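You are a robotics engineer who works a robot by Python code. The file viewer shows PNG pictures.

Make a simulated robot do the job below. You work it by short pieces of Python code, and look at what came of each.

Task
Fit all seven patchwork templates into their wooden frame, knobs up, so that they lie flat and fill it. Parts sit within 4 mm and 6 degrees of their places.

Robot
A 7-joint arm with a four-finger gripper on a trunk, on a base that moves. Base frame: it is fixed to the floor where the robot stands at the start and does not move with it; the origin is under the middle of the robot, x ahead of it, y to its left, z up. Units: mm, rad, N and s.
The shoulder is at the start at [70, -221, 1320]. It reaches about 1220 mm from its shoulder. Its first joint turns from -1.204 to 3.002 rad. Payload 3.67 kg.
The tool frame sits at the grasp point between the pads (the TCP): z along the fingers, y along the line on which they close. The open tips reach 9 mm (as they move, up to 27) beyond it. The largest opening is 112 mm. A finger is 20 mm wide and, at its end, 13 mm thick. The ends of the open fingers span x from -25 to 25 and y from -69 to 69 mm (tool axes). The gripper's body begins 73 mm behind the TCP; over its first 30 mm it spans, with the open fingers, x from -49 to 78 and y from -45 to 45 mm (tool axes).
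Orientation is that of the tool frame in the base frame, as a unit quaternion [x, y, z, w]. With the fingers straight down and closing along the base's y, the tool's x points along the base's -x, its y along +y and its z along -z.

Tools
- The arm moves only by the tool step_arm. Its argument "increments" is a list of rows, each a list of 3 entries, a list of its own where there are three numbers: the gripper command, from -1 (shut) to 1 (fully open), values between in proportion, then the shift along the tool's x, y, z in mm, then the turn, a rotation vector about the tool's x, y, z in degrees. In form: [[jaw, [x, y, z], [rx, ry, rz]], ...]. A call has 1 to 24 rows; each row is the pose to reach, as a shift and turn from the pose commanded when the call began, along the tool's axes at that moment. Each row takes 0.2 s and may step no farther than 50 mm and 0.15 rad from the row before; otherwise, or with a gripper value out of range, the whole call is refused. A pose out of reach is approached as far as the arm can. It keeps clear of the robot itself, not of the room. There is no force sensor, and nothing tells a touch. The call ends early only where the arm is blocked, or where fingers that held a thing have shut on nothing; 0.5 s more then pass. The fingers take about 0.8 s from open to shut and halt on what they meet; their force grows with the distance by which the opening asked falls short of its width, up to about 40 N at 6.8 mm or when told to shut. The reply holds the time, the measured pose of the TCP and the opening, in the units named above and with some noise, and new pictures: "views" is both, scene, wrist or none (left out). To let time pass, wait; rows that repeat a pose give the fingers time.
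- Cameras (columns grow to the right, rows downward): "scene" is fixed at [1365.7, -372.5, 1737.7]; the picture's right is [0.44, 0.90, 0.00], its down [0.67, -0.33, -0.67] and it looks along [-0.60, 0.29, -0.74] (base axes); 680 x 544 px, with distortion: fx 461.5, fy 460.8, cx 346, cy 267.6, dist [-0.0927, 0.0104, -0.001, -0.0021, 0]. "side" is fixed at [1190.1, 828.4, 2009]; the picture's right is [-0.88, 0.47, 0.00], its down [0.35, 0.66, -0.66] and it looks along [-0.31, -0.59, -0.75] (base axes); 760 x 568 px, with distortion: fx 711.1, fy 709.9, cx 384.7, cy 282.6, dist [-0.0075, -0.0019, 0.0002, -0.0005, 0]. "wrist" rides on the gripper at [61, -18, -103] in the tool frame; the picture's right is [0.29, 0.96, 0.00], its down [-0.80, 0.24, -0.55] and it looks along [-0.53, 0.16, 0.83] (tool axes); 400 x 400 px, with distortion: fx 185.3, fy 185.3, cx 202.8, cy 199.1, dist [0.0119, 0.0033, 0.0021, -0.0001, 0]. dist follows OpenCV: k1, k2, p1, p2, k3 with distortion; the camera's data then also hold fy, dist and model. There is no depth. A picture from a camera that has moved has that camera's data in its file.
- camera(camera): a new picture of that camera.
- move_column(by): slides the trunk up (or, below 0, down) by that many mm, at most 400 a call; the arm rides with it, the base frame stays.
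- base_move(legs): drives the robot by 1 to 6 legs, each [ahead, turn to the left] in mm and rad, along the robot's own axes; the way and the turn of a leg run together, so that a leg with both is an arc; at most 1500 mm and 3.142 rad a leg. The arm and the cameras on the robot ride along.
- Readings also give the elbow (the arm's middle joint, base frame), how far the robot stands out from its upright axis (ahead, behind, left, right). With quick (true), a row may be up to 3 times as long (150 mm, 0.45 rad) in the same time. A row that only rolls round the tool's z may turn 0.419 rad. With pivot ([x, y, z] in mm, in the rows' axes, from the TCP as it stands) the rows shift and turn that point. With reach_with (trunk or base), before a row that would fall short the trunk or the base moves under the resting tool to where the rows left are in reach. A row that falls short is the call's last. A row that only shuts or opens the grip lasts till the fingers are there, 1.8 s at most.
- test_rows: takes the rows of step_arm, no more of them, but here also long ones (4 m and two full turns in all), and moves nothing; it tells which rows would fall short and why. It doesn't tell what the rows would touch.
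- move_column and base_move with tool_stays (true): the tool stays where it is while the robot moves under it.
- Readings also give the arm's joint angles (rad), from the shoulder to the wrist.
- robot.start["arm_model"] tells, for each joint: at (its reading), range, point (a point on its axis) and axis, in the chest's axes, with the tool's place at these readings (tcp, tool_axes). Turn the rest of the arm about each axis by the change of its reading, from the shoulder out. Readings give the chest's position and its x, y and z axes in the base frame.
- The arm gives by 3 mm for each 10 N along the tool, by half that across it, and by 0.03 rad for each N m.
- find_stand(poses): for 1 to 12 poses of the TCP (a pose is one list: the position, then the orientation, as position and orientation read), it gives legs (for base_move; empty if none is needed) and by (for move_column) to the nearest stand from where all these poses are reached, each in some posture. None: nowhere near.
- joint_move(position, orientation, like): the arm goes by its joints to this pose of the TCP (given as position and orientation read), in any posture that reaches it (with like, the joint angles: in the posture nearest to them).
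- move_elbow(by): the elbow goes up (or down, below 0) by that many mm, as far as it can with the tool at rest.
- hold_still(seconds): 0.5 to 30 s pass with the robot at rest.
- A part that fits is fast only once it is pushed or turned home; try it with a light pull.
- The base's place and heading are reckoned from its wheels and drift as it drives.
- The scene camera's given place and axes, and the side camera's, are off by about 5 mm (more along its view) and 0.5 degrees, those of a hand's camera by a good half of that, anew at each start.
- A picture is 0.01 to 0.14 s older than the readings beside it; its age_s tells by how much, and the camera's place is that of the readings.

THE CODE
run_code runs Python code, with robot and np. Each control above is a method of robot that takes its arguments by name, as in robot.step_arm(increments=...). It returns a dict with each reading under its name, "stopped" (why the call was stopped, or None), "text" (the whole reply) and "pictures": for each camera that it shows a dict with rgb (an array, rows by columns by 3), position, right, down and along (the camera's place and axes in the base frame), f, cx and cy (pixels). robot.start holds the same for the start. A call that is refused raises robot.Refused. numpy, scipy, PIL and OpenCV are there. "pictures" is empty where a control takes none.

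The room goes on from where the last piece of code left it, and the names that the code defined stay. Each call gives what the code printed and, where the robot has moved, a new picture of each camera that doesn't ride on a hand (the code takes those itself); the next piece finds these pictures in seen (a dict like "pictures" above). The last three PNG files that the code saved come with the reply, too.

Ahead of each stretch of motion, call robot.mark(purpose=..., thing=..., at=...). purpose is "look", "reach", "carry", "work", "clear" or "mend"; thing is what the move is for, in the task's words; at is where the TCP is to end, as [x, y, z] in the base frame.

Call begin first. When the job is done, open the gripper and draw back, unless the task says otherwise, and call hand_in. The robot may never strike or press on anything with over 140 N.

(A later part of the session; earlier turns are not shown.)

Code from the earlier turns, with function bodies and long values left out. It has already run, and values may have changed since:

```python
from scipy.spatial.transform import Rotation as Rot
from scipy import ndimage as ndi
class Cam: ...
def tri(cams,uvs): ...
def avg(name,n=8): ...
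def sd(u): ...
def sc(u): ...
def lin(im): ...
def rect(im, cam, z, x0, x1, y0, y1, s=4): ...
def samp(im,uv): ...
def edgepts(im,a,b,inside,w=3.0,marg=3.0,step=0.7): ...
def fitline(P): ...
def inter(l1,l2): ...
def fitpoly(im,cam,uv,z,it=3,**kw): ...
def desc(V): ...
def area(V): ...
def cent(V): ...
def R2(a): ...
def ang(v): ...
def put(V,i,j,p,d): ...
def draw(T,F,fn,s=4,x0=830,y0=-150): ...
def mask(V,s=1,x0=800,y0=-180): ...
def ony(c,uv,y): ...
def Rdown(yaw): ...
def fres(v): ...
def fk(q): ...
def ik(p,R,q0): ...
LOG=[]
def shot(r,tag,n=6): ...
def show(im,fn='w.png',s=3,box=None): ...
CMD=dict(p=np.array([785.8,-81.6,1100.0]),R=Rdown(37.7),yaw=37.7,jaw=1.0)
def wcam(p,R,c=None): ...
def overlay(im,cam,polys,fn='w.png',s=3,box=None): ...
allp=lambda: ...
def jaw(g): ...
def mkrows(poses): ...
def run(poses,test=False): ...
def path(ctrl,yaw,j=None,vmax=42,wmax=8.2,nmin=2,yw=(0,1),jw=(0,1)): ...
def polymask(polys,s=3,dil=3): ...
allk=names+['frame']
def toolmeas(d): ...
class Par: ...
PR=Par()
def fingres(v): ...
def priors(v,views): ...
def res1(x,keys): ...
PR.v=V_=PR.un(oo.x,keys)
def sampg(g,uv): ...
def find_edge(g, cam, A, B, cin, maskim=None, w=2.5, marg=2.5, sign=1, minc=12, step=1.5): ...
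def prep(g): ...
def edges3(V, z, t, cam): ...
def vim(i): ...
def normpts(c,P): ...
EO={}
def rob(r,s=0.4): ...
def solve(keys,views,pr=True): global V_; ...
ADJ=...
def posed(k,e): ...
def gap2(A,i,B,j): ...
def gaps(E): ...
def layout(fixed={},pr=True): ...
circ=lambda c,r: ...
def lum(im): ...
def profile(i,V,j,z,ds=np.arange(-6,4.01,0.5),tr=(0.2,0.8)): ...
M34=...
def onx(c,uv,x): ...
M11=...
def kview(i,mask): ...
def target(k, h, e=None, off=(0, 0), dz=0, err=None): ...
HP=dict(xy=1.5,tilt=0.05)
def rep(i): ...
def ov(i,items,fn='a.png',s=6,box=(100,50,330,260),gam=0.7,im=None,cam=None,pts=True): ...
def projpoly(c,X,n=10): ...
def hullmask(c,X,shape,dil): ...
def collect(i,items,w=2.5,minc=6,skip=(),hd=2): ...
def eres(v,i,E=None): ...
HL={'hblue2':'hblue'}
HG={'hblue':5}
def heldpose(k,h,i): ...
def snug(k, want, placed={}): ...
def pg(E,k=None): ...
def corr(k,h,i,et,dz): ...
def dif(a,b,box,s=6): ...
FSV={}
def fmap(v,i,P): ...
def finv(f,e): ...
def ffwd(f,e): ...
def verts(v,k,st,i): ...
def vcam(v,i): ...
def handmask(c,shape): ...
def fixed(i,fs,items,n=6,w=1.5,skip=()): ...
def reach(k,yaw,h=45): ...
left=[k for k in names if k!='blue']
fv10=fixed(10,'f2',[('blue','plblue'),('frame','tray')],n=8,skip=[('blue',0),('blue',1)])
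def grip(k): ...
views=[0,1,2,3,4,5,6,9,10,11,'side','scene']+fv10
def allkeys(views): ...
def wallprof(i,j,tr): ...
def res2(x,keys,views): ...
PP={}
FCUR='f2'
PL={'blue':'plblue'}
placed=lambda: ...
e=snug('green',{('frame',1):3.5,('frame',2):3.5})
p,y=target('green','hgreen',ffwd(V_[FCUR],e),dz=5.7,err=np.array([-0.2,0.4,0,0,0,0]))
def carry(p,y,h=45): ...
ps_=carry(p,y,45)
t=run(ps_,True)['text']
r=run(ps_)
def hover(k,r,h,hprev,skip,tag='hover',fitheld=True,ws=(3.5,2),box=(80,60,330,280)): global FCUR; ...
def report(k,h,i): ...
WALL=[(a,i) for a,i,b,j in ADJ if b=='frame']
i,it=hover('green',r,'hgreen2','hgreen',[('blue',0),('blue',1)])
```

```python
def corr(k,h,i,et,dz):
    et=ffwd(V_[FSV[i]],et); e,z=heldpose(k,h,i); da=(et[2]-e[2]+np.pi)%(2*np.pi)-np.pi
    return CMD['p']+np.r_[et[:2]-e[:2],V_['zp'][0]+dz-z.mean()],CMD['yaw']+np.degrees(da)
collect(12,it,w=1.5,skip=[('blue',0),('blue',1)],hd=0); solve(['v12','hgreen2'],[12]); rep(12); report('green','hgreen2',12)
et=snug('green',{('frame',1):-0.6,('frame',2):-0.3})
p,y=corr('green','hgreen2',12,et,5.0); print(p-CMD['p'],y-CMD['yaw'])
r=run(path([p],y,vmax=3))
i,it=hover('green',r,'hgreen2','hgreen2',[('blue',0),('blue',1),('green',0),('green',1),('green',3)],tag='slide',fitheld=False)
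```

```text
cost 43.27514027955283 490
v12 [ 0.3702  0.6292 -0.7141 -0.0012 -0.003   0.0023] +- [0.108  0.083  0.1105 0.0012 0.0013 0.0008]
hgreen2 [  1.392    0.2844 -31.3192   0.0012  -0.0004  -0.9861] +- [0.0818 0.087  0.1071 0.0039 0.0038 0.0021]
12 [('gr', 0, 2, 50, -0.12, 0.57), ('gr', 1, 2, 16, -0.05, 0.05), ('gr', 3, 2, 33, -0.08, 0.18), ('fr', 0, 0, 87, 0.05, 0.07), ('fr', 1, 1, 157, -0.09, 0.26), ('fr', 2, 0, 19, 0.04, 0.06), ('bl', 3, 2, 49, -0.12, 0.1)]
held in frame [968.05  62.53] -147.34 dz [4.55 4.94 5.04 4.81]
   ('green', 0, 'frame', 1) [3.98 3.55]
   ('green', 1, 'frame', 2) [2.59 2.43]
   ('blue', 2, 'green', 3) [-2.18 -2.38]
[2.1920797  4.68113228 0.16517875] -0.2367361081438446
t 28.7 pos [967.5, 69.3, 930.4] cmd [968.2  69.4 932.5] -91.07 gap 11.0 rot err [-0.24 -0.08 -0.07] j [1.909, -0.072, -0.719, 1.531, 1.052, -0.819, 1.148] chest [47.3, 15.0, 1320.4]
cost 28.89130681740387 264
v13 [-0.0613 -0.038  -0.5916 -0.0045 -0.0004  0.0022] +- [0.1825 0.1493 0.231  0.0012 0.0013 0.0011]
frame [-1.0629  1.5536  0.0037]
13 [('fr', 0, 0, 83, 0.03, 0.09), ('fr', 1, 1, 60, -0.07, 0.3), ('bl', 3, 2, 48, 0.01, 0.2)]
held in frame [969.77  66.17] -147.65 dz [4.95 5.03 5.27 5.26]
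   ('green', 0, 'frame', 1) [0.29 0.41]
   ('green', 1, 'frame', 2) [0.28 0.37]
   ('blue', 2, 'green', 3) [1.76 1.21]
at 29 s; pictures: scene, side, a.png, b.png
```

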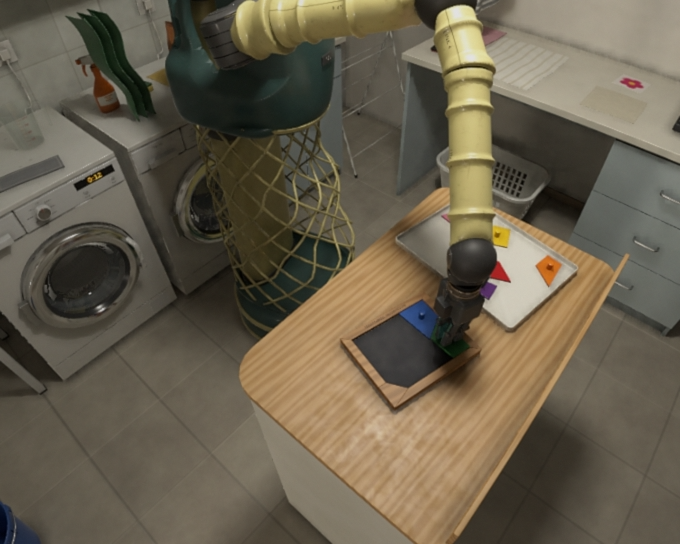

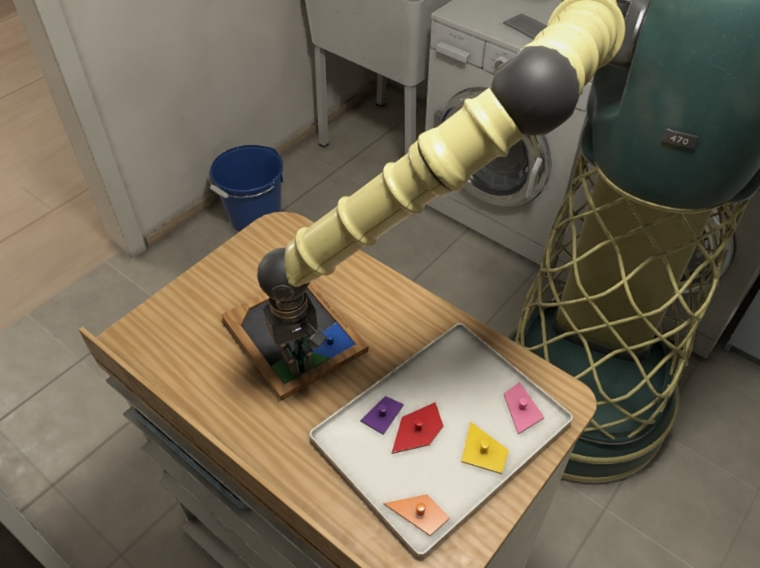

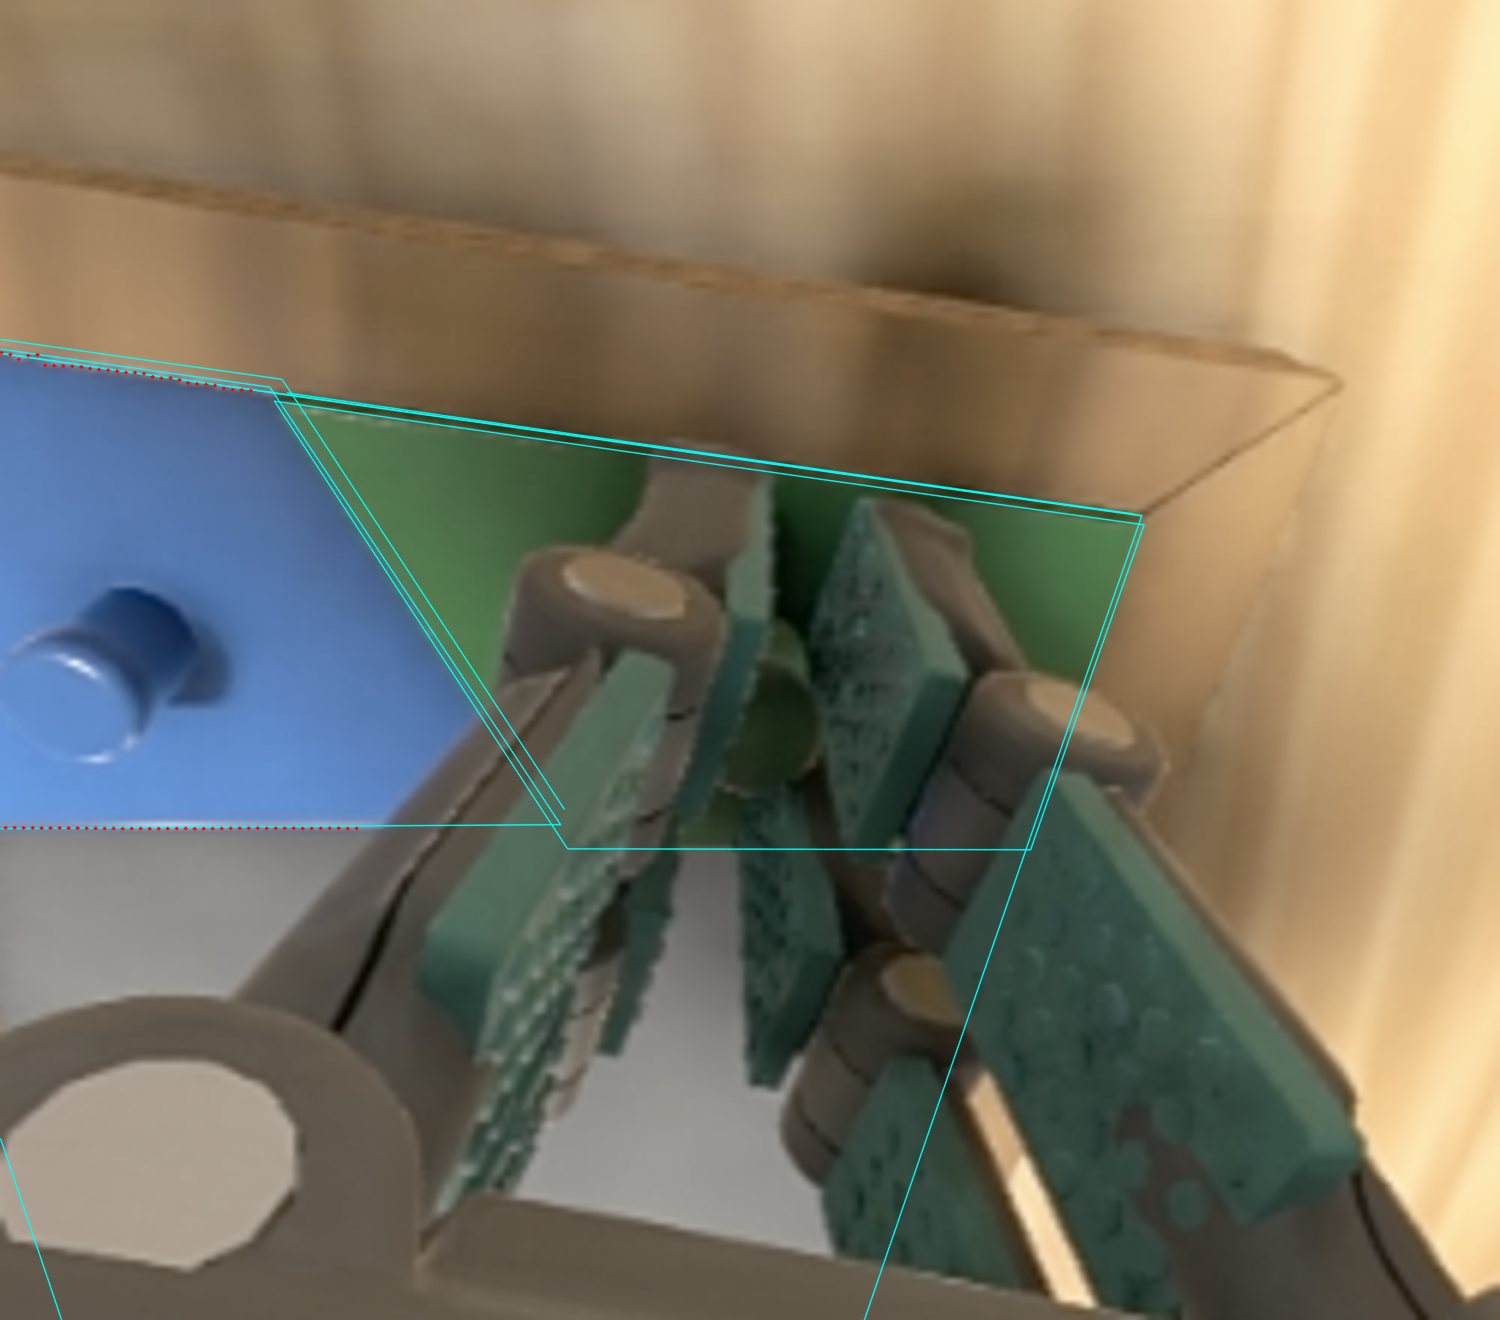

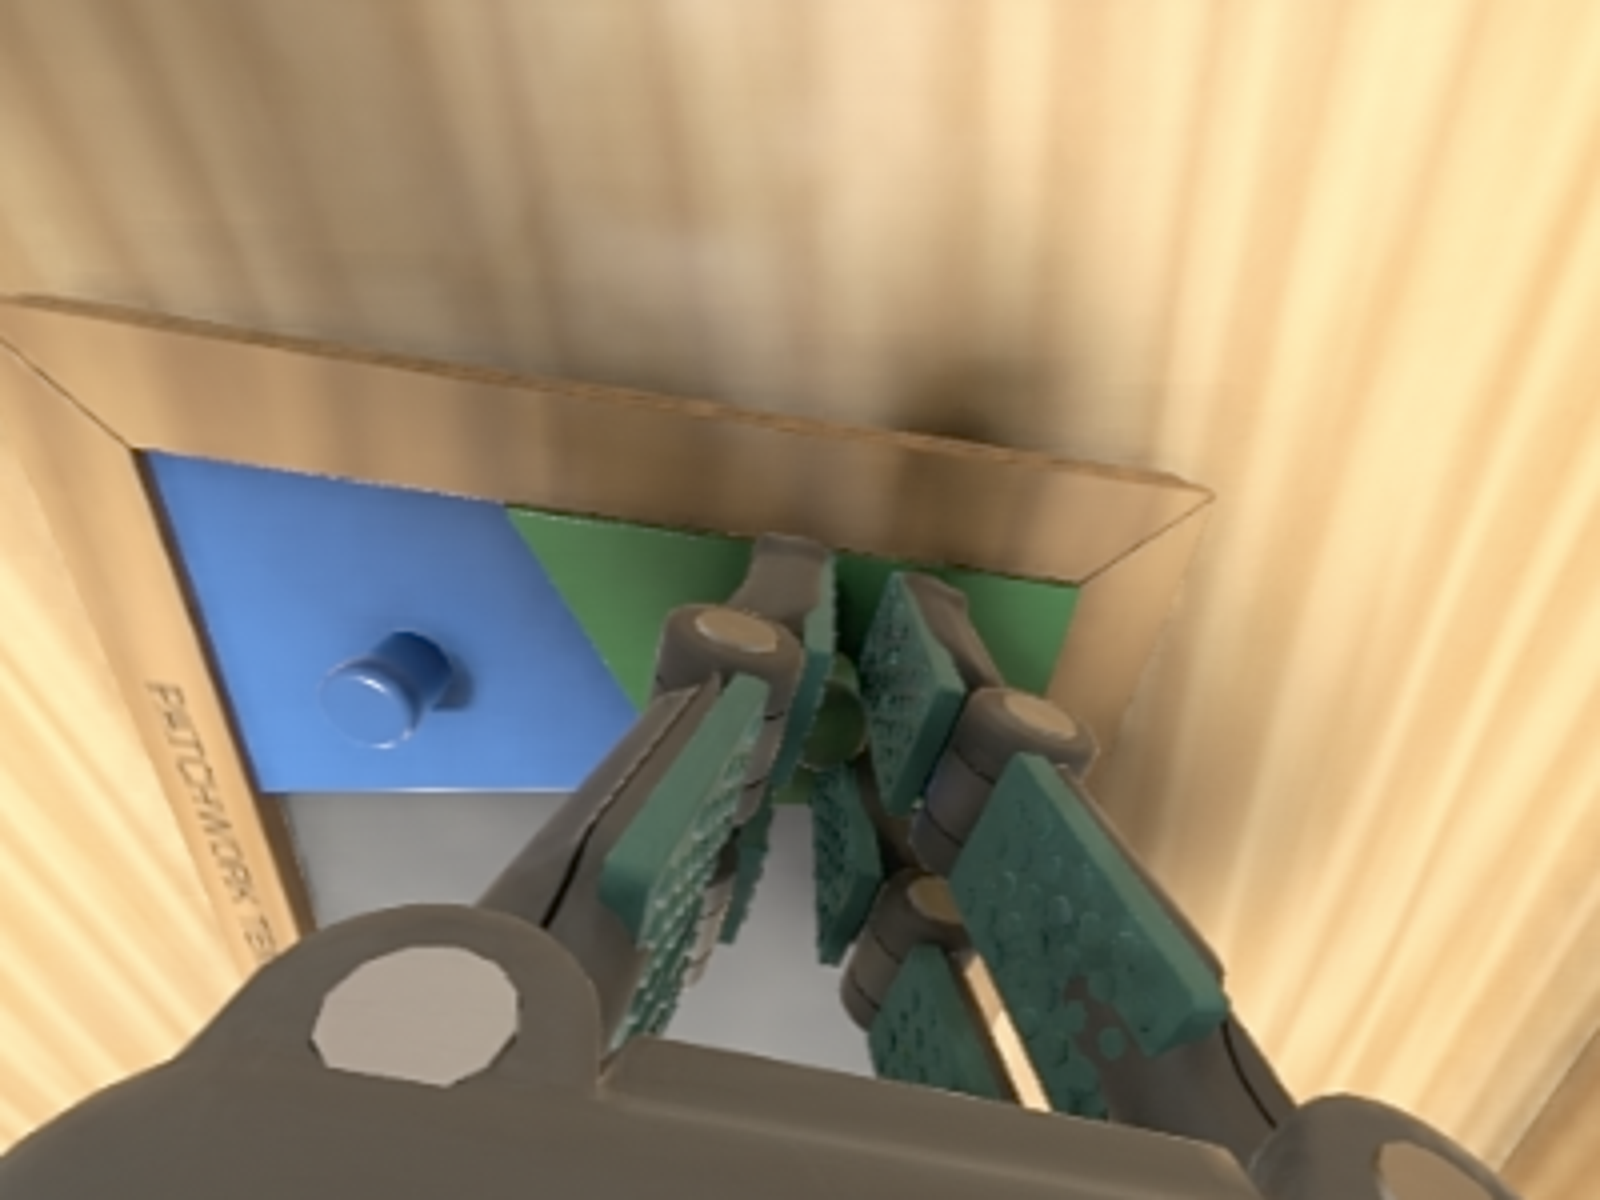

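```python
p=CMD['p']+[0.1,0.3,-4.9]
r=run(path([p],CMD['yaw'],vmax=3))
i,it=hover('green',r,'hgreen2','hgreen2',[('blue',0),('blue',1),('green',0),('green',1),('green',3)],tag='set',fitheld=False)
```

```text
t 29.6 pos [967.6, 68.9, 927.3] cmd [968.3  69.7 927.6] -91.07 gap 11.0 rot err [-0.41 -0.08  0.09] j [1.904, -0.07, -0.716, 1.527, 1.052, -0.813, 1.15] chest [47.2, 15.0, 1320.3]
cost 31.9598391698717 270
v14 [ 0.5425  0.5201  0.65   -0.0065 -0.0014 -0.0001] +- [0.1853 0.1487 0.2326 0.0012 0.0013 0.0011]
frame [-1.1835  2.0941 -0.0019]
14 [('fr', 0, 0, 84, 0.03, 0.06), ('fr', 1, 1, 64, -0.09, 0.29), ('bl', 3, 2, 49, -0.22, 0.27)]
held in frame [970.18  66.58] -147.46 dz [1.19 1.36 1.7  1.66]
   ('green', 0, 'frame', 1) [ 0.14 -0.08]
   ('green', 1, 'frame', 2) [-0.11 -0.17]
   ('blue', 2, 'green', 3) [2.17 1.83]
at 30 s; pictures: scene, side, a.png, b.png
```

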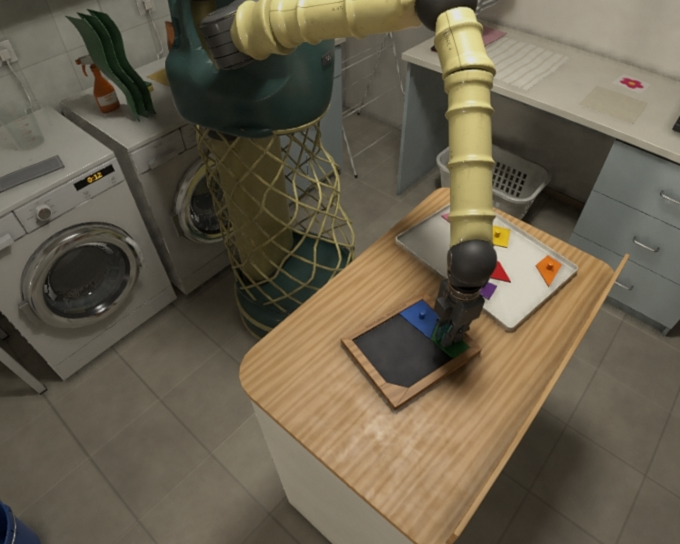

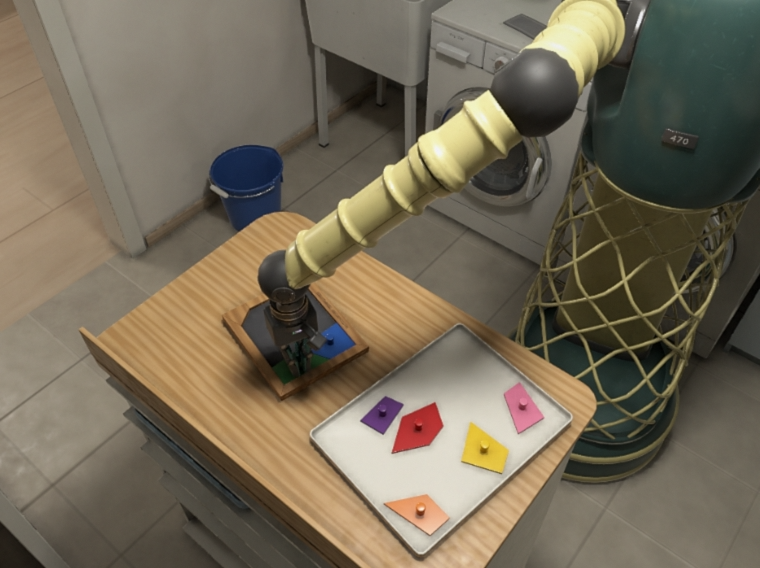

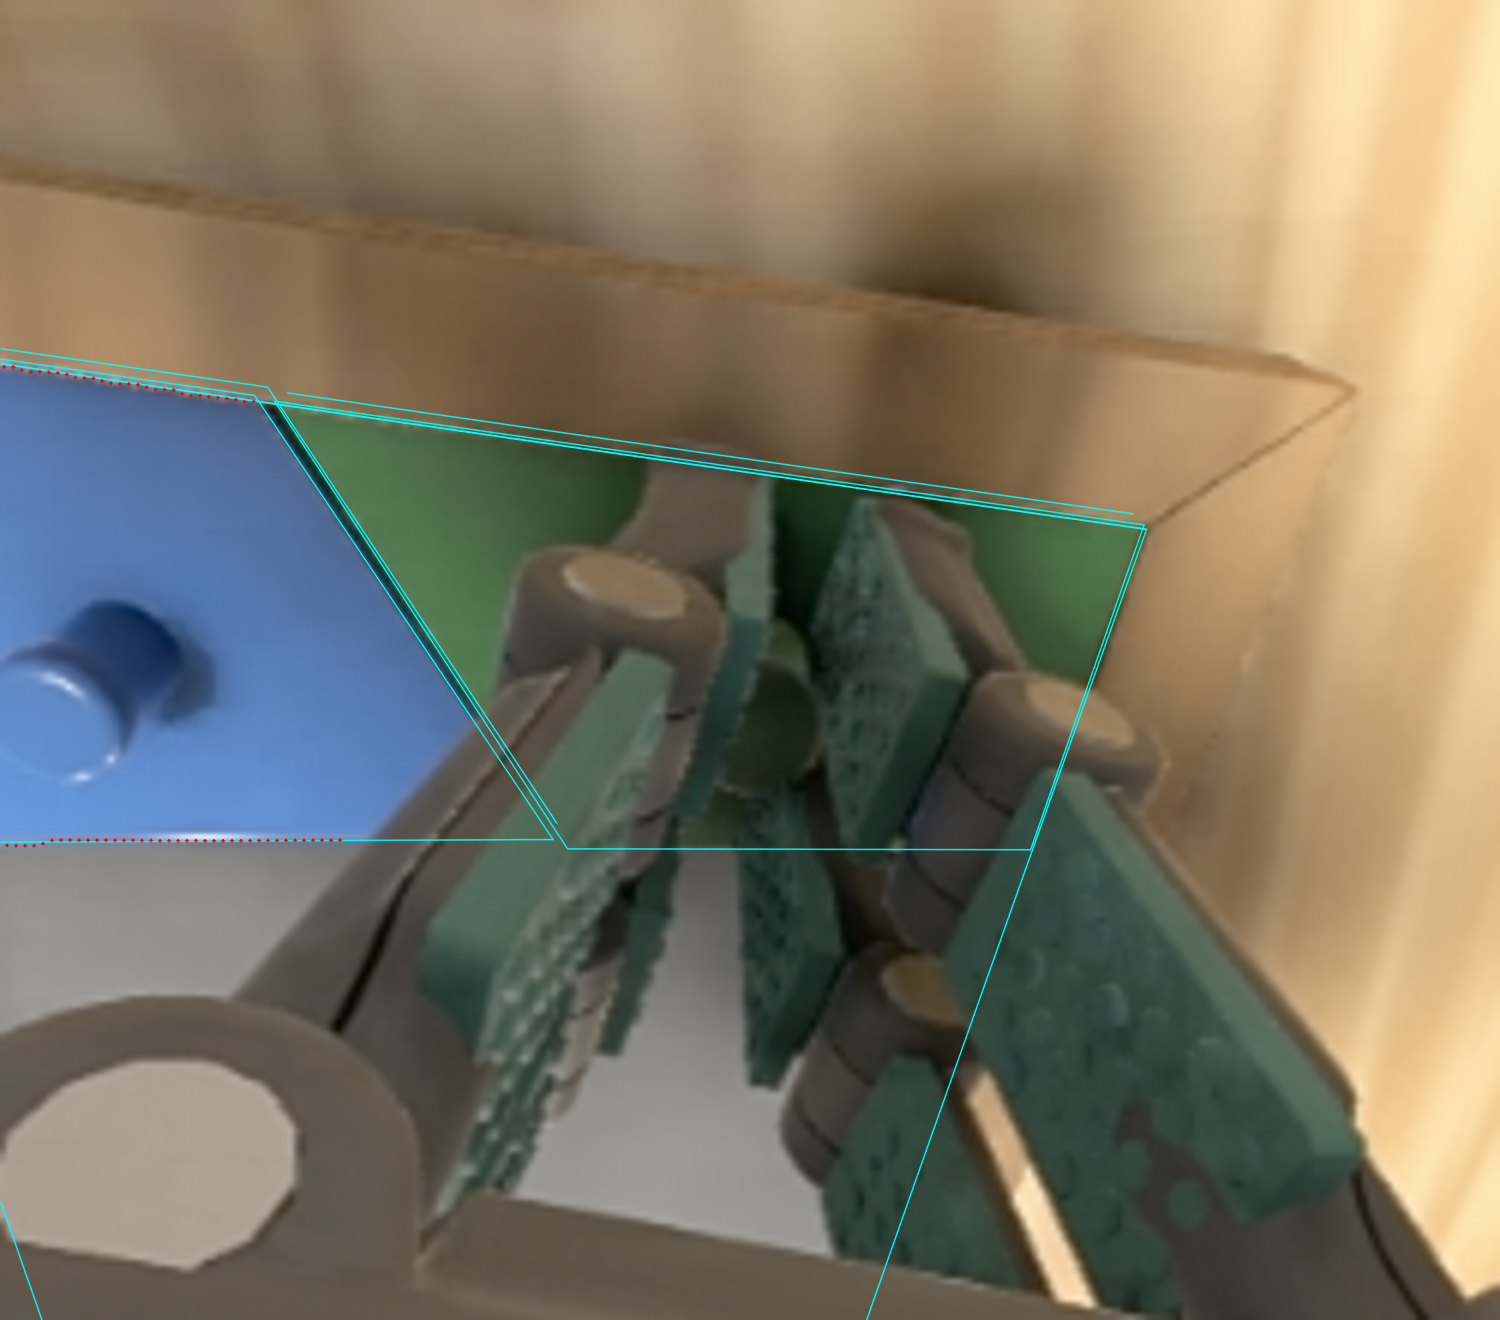

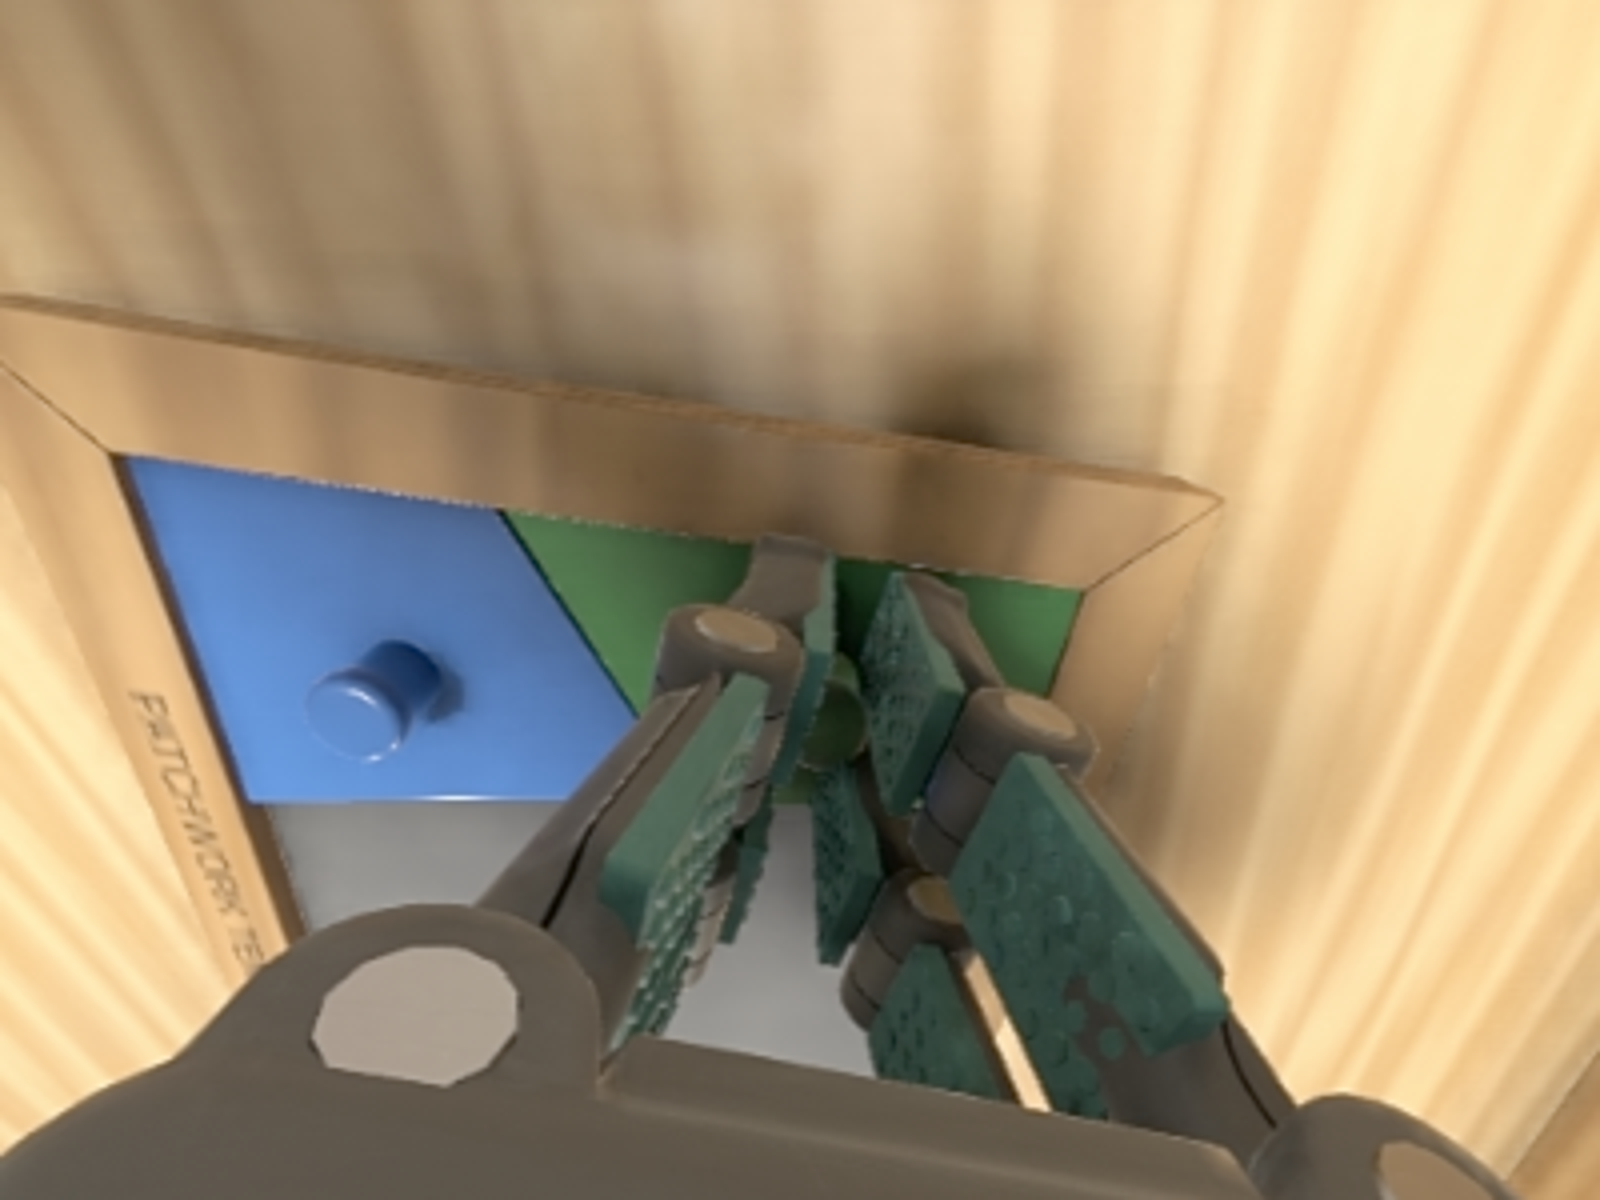

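```python
def release(k,h,i,dz=0.0,up=30):
    global FCUR
    e,z=heldpose(k,h,i); V_['pl'+k]=finv(V_[FSV[i]],e); PL[k]='pl'+k; PP['pl'+k]=(V_['pl'+k].copy(),np.array([.6,.6,.01]))
    p=CMD['p']+[0,0,dz]; y=CMD['yaw']
    robot.mark(purpose='clear',thing=k+' patchwork template',at=[float(a) for a in (p+[0,0,up]).round(1)])
    r=run(([(p,y,-1.0)] if dz else [])+[(p,y,jaw(18)),(p,y,jaw(34)),(p+[0,0,10],y,jaw(34)),(p+[0,0,up],y,jaw(34))])
    d=shot(r,'rel'+k,10); i=len(LOG)-1; kview(i,M34); V_['v%d'%i]=np.array([-1,.5,1,0,0,0.])
    fn='f%d'%i; V_[fn]=V_[FCUR].copy(); FSV[i]=fn; FCUR=fn
    return i
def reach(k,yaw,h=45):
    g=np.r_[cent(V_[k])-R2(np.radians(yaw))@[0.9,0.4]-[0.4,0.3],919.3]; p0=CMD['p'].copy()
    top=max(p0[2],g[2]+h)+15
    ps=path([np.r_[p0[:2]*0.85+g[:2]*0.15,top],np.r_[p0[:2]*0.1+g[:2]*0.9,top+10],g+[0,0,h+20],g+[0,0,20]],yaw,jaw(34),yw=(0,0.92))
    return ps[:-1]+[(g+[0,0,11],yaw,jaw(34)),(g,yaw,jaw(34))]
def goto(k,yaw):
    ps_=reach(k,yaw); t=run(ps_,True)['text']; assert 'every row' in t,t
    robot.mark(purpose='reach',thing=k+' patchwork template',at=[float(a) for a in ps_[-1][0].round(1)])
    r=run(ps_); d=shot(r,'pre'+k,10); i=len(LOG)-1; kview(i,M34)
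    it=[(a,'tray') for a in left]
    for w in(3.5,2):
        collect(i,it,w=w,minc=10); solve(['v%d'%i],[i],w==2)
    rep(i); ov(i,it,'c.png',box=(0,0,400,300),s=4); return i
def survey(irel,ifar):
    it=[('frame','tray')]+list(PL.items())
    fv=fixed(ifar,FCUR,[('frame','tray')],n=8,w=2); solve([FCUR],fv,False)
    for w in (3,1.5):
        collect(irel,it,w=w,skip=WALL,minc=5); solve(['v%d'%irel]+(list(PL.values()) if w<2 else []),[irel],w<2)
    print('frame',V_[FCUR].round(4)); rep(irel); pg(placed()); ov(irel,it,'a.png',box=(0,0,400,300),s=4); ov(irel,[],'b.png',box=(0,0,400,300),s=4,pts=False); return fv
PP['plblue']=(V_['plblue'].copy(),np.array([.3,.3,.004]))
ir=release('green','hgreen2',14,-0.7)
ip=goto('pink',-42)
fv=survey(ir,ip)
```

```text
t 31.5 pos [968.1, 69.6, 956.7] cmd [968.3  69.7 956.9] -91.07 gap 33.7 rot err [0.   0.   0.01] j [1.941, -0.084, -0.737, 1.545, 1.042, -0.848, 1.152] chest [47.0, 15.2, 1320.0]
t 35.0 pos [641.5, 340.1, 920.3] cmd [640.2 337.6 919.3] -42 gap 33.7 rot err [ 0.02  0.36 -0.2 ] j [2.208, -0.279, 0.014, 1.915, 0.522, -0.318, 1.127] chest [48.3, 16.2, 1321.0]
cost 39.0687324025188 140
v16 [ 0.8258  3.8227  0.6978 -0.0007  0.006   0.0007] +- [0.2834 0.2275 0.3344 0.0012 0.0012 0.0011]
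16 [('pi', 3, 0, 26, -0.1, 0.15), ('ye', 1, 1, 25, -0.13, 0.08), ('ye', 2, 0, 16, -0.04, 0.1)]
cost 33.25666482496844 387
v15 [-0.0924  1.1126  1.2944 -0.0012  0.0005  0.0004] +- [0.1374 0.1012 0.1432 0.0012 0.0013 0.0008]
plblue [893.0255  46.2547  -1.2873] +- [0.1276 0.1277 0.0034]
plgreen [969.9891  66.7968  -2.5693] +- [0.2531 0.1493 0.0056]
frame [-1.1721  2.4684 -0.0004]
15 [('fr', 0, 0, 79, -0.04, 0.07), ('fr', 1, 1, 126, -0.01, 0.4), ('fr', 2, 0, 17, -0.02, 0.08), ('bl', 2, 2, 17, 0.0, 0.04), ('bl', 3, 2, 28, -0.02, 0.09), ('gr', 2, 2, 25, -0.0, 0.03), ('gr', 3, 2, 16, -0.01, 0.04)]
   ('blue', 0, 'frame', 0) [0.23 0.2 ]
   ('blue', 1, 'frame', 1) [0.3  0.17]
   ('green', 0, 'frame', 1) [ 0.15 -0.51]
   ('green', 1, 'frame', 2) [ 0.16 -0.11]
   ('blue', 2, 'green', 3) [1.98 2.05]
at 35 s; pictures: scene, side, c.png, a.png, b.png
```

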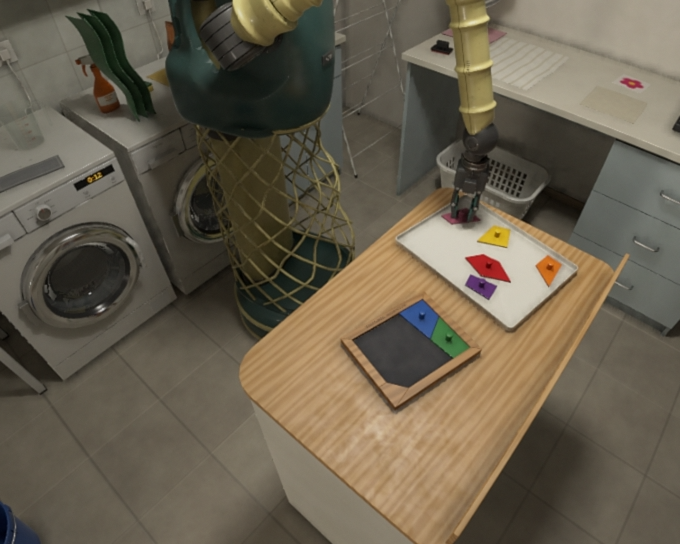

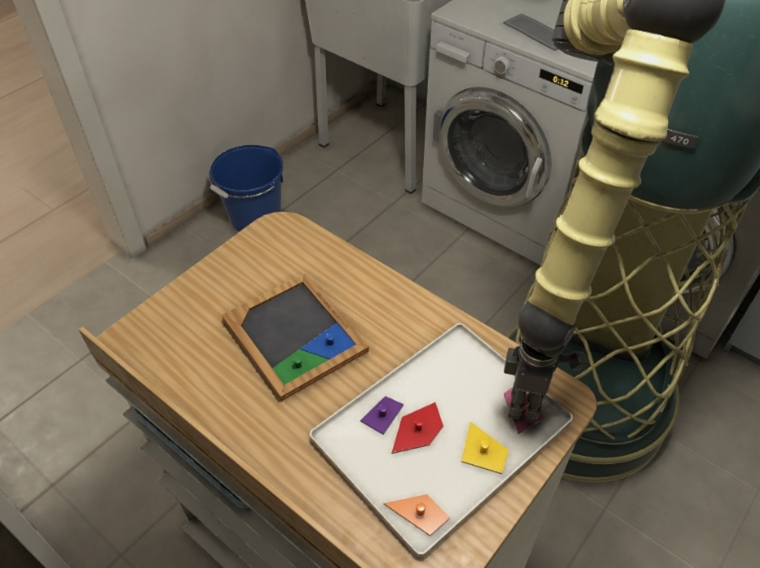

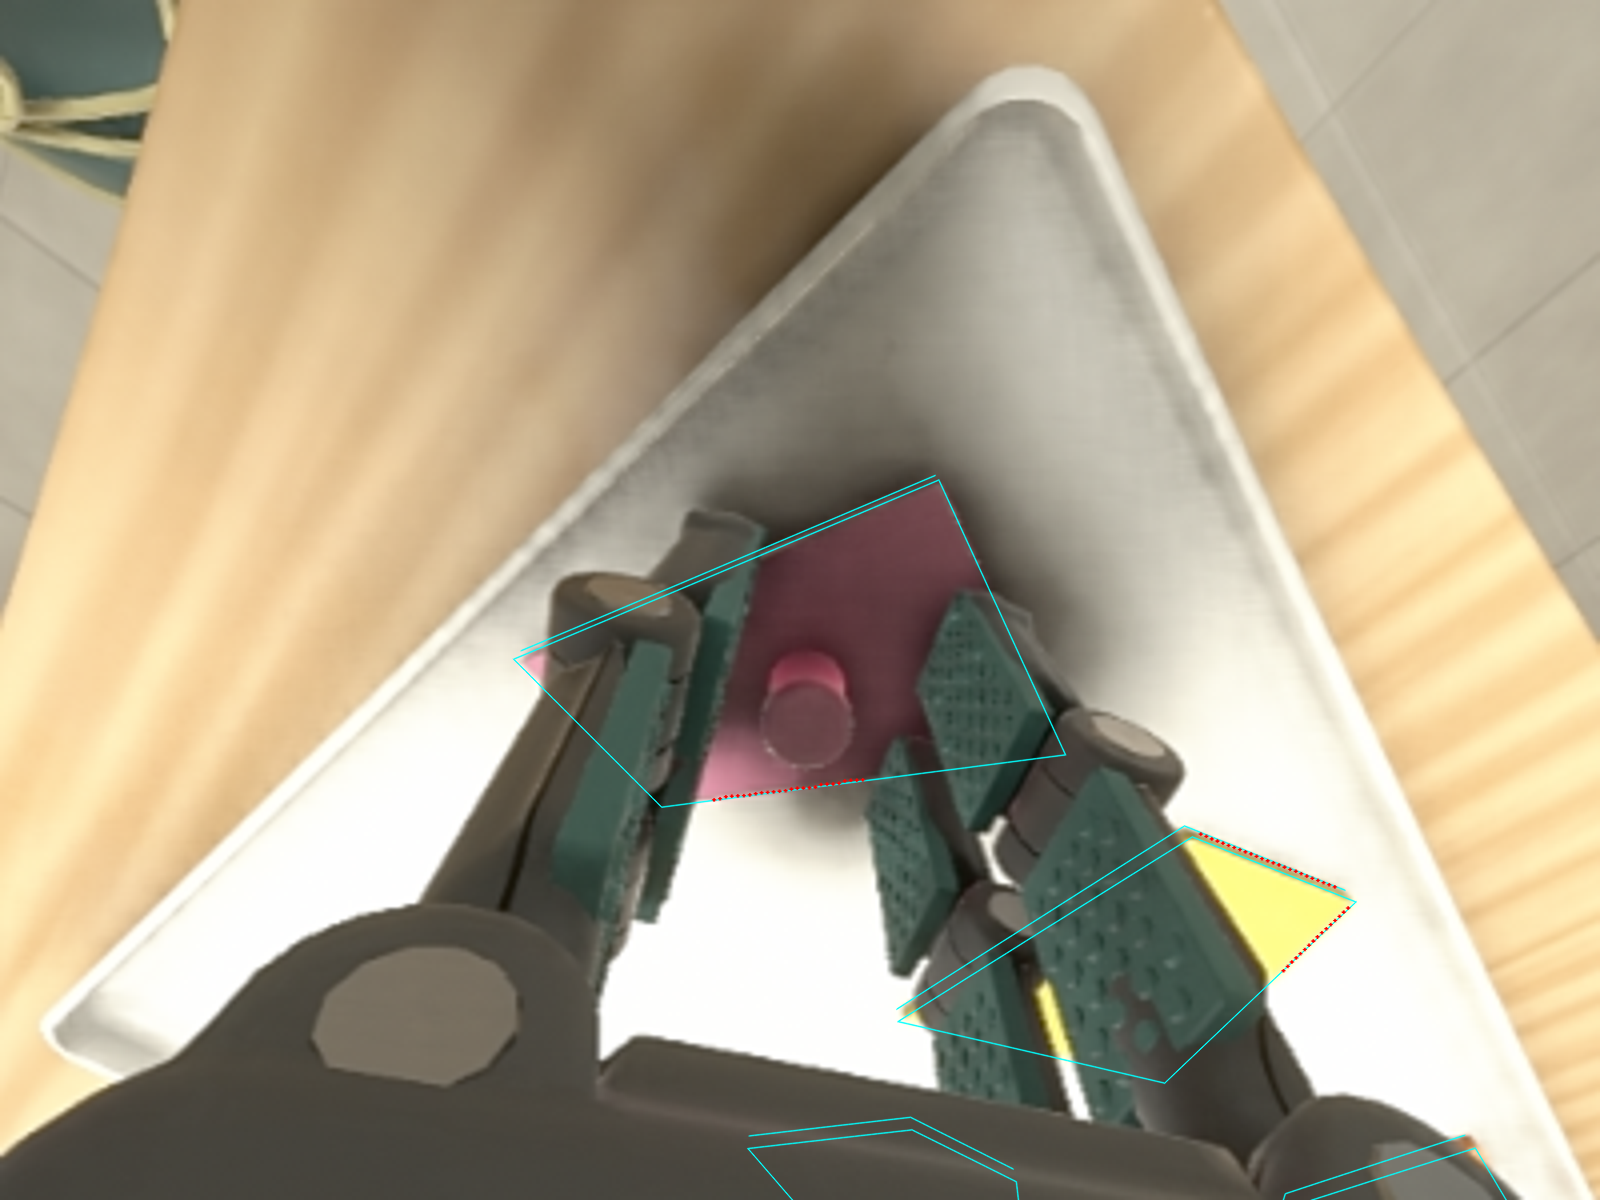

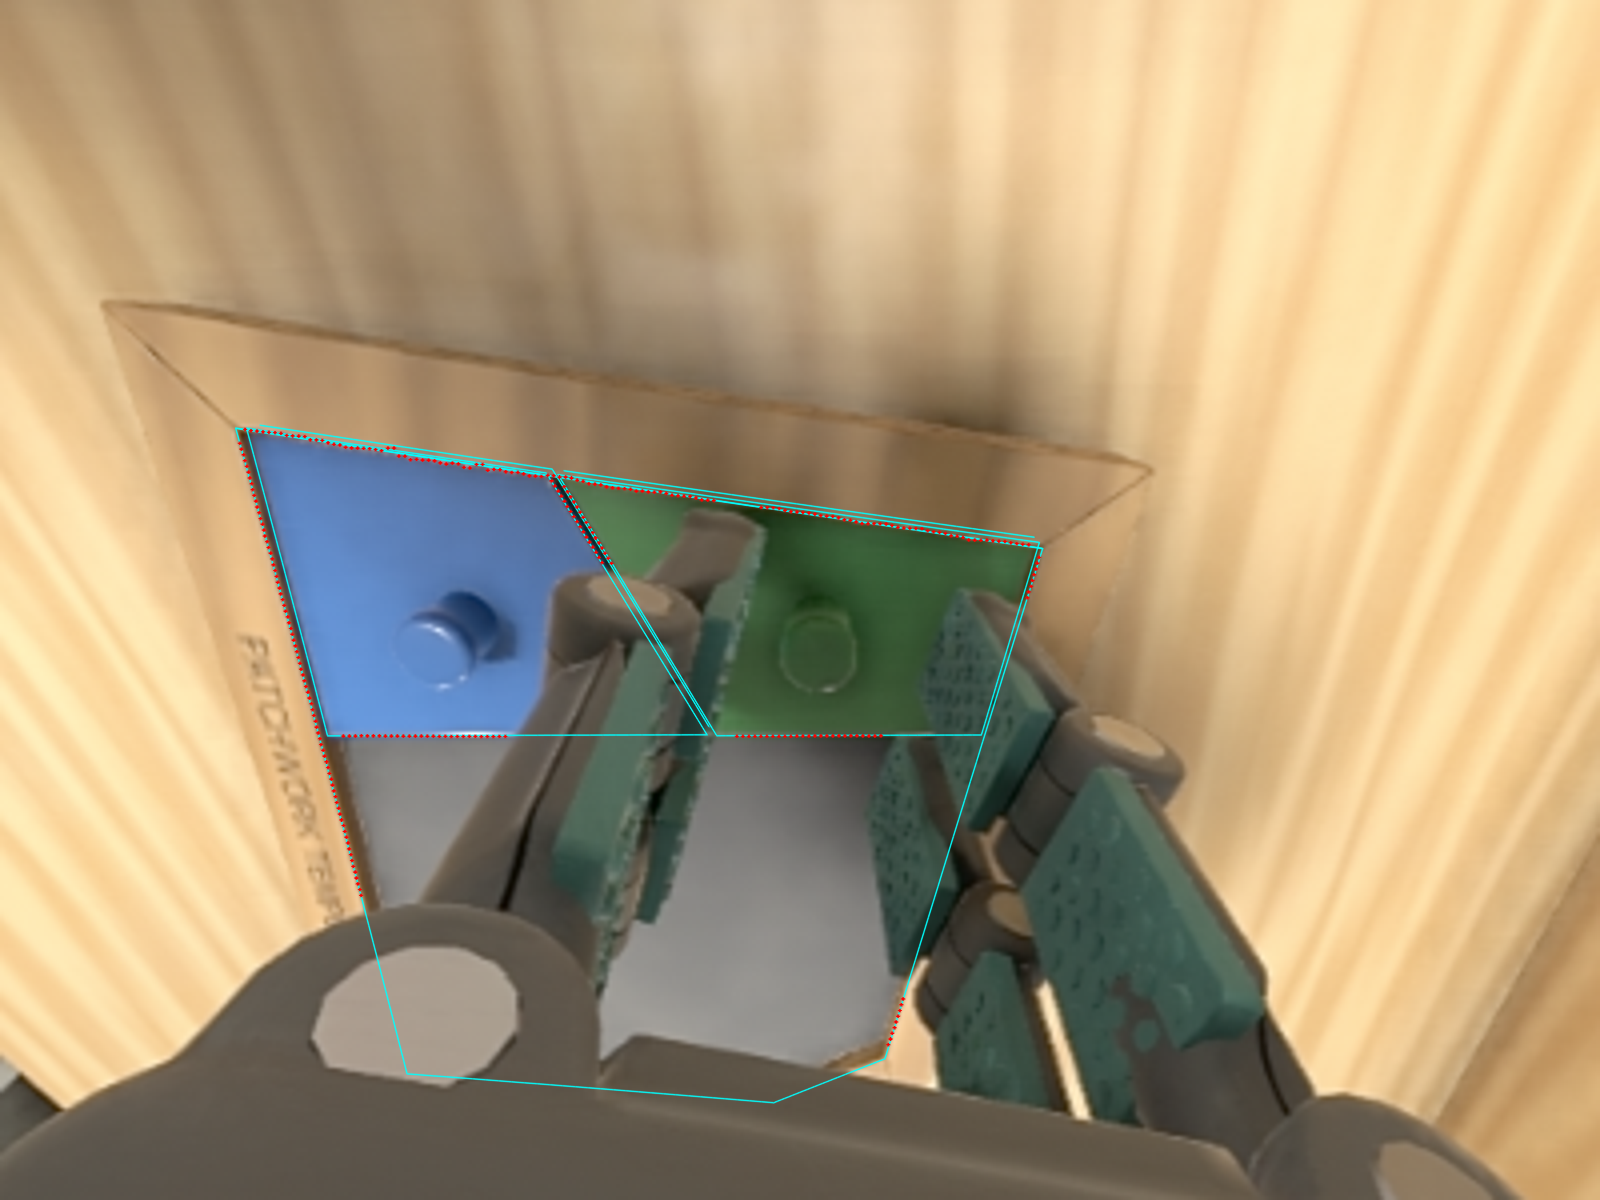

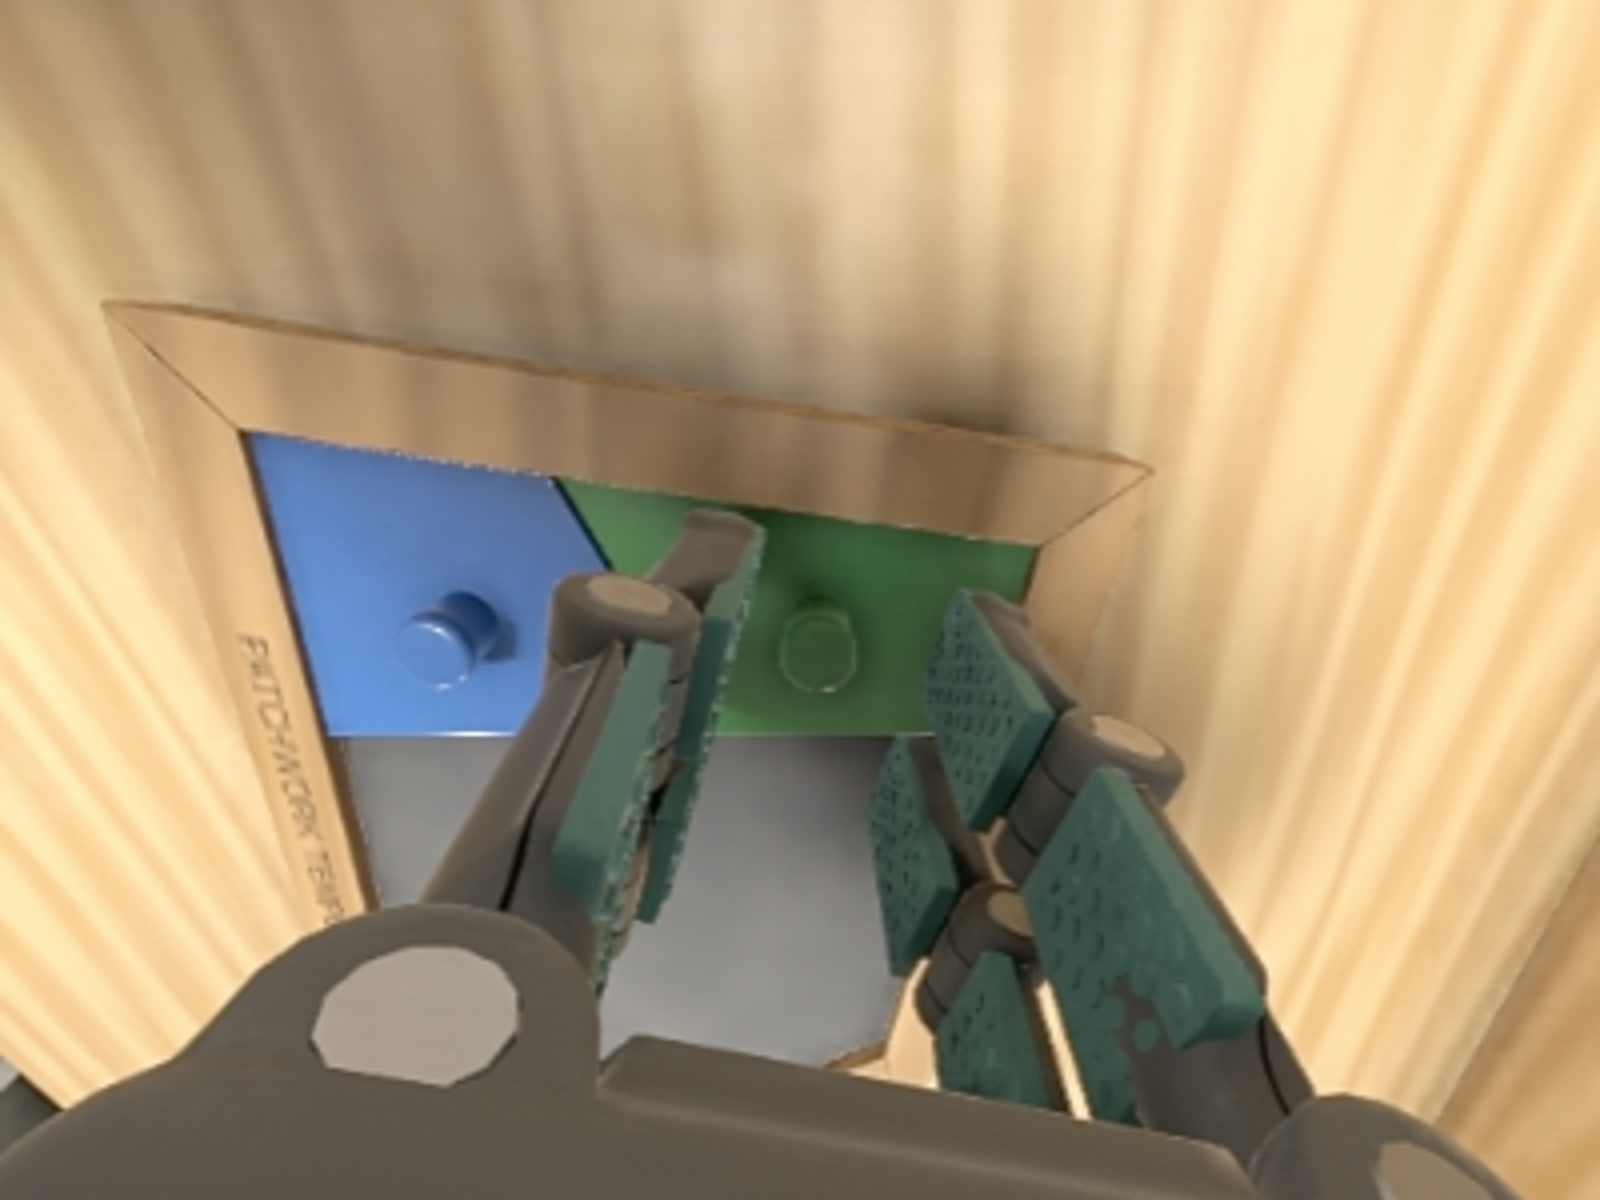

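```python
p1=robot.camera(camera='wrist')['pictures']['wrist']; print(p1['position'],LOG[16]['p']['position'],np.abs(ndi.gaussian_filter(lum(p1['rgb'].astype(float))-lum(LOG[16]['im']),1.5)).max())
def grip(k,shift=None):
    p=CMD['p'].copy(); y=CMD['yaw']; rows=[]
    if shift is not None: p=p+shift; rows=[(p,y,jaw(26))]
    r=run(rows+[(p,y,-1.0)]); d=shot(r,'grip'+k,10); i=len(LOG)-1; kview(i,M11); V_['v%d'%i]=V_['v%d'%(i-1)].copy()
    h='h'+k; V_[h]=np.array([1.2,0.5,V_['zt'][0]-p[2]-V_['v%d'%i][2],0,0,np.radians(-CMD['yaw'])]); HG[h]=i
    left.remove(k); it=[(k,h)]+[(a,'tray') for a in left]
    for w in(3.5,2.5,2):
        collect(i,it,w=w,minc=8); solve(['v%d'%i,h],[i],w==2)
    rep(i); print('turn in grip',np.degrees(V_[h][5])+CMD['yaw']); ov(i,it,box=(80,60,330,280),s=6); return i
def knoboff(k,i):
    e=V_['v%d'%i]; p,R=LOG[i]['cmd']; Ru=Rot.from_rotvec(e[3:])*R*Rdown(0).inv()
    return cent(V_[k])-(p+e[:3]+Ru.apply([1.2,0.4,-32]))[:2]
print(knoboff('pink',16))
```

```text
[ 583.1  368.2 1022.7] [ 583.1  368.2 1022.7] 27.357093426810863
[-0.45853342 -3.30097655]
at 35 s; pictures: none, as the robot has not moved
```

```python
old=LOG[16]['im']; new=avg('wrist',10)[0]
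dif(new,old,(0,0,400,400),3).save('b.png')
LOG[16]['im']=new
it=[(a,'tray') for a in left]
for w in(3.5,2):
    collect(16,it,w=w,minc=10); solve(['v16'],[16],w==2)
print(knoboff('pink',16))
```

```text
cost 38.814580972598584 131
v16 [ 0.8137  3.8494  0.7417 -0.0006  0.0059  0.0007] +- [0.2834 0.2275 0.3345 0.0012 0.0012 0.0011]
[-0.44959987 -3.32908614]
at 35 s; pictures: b.png
```

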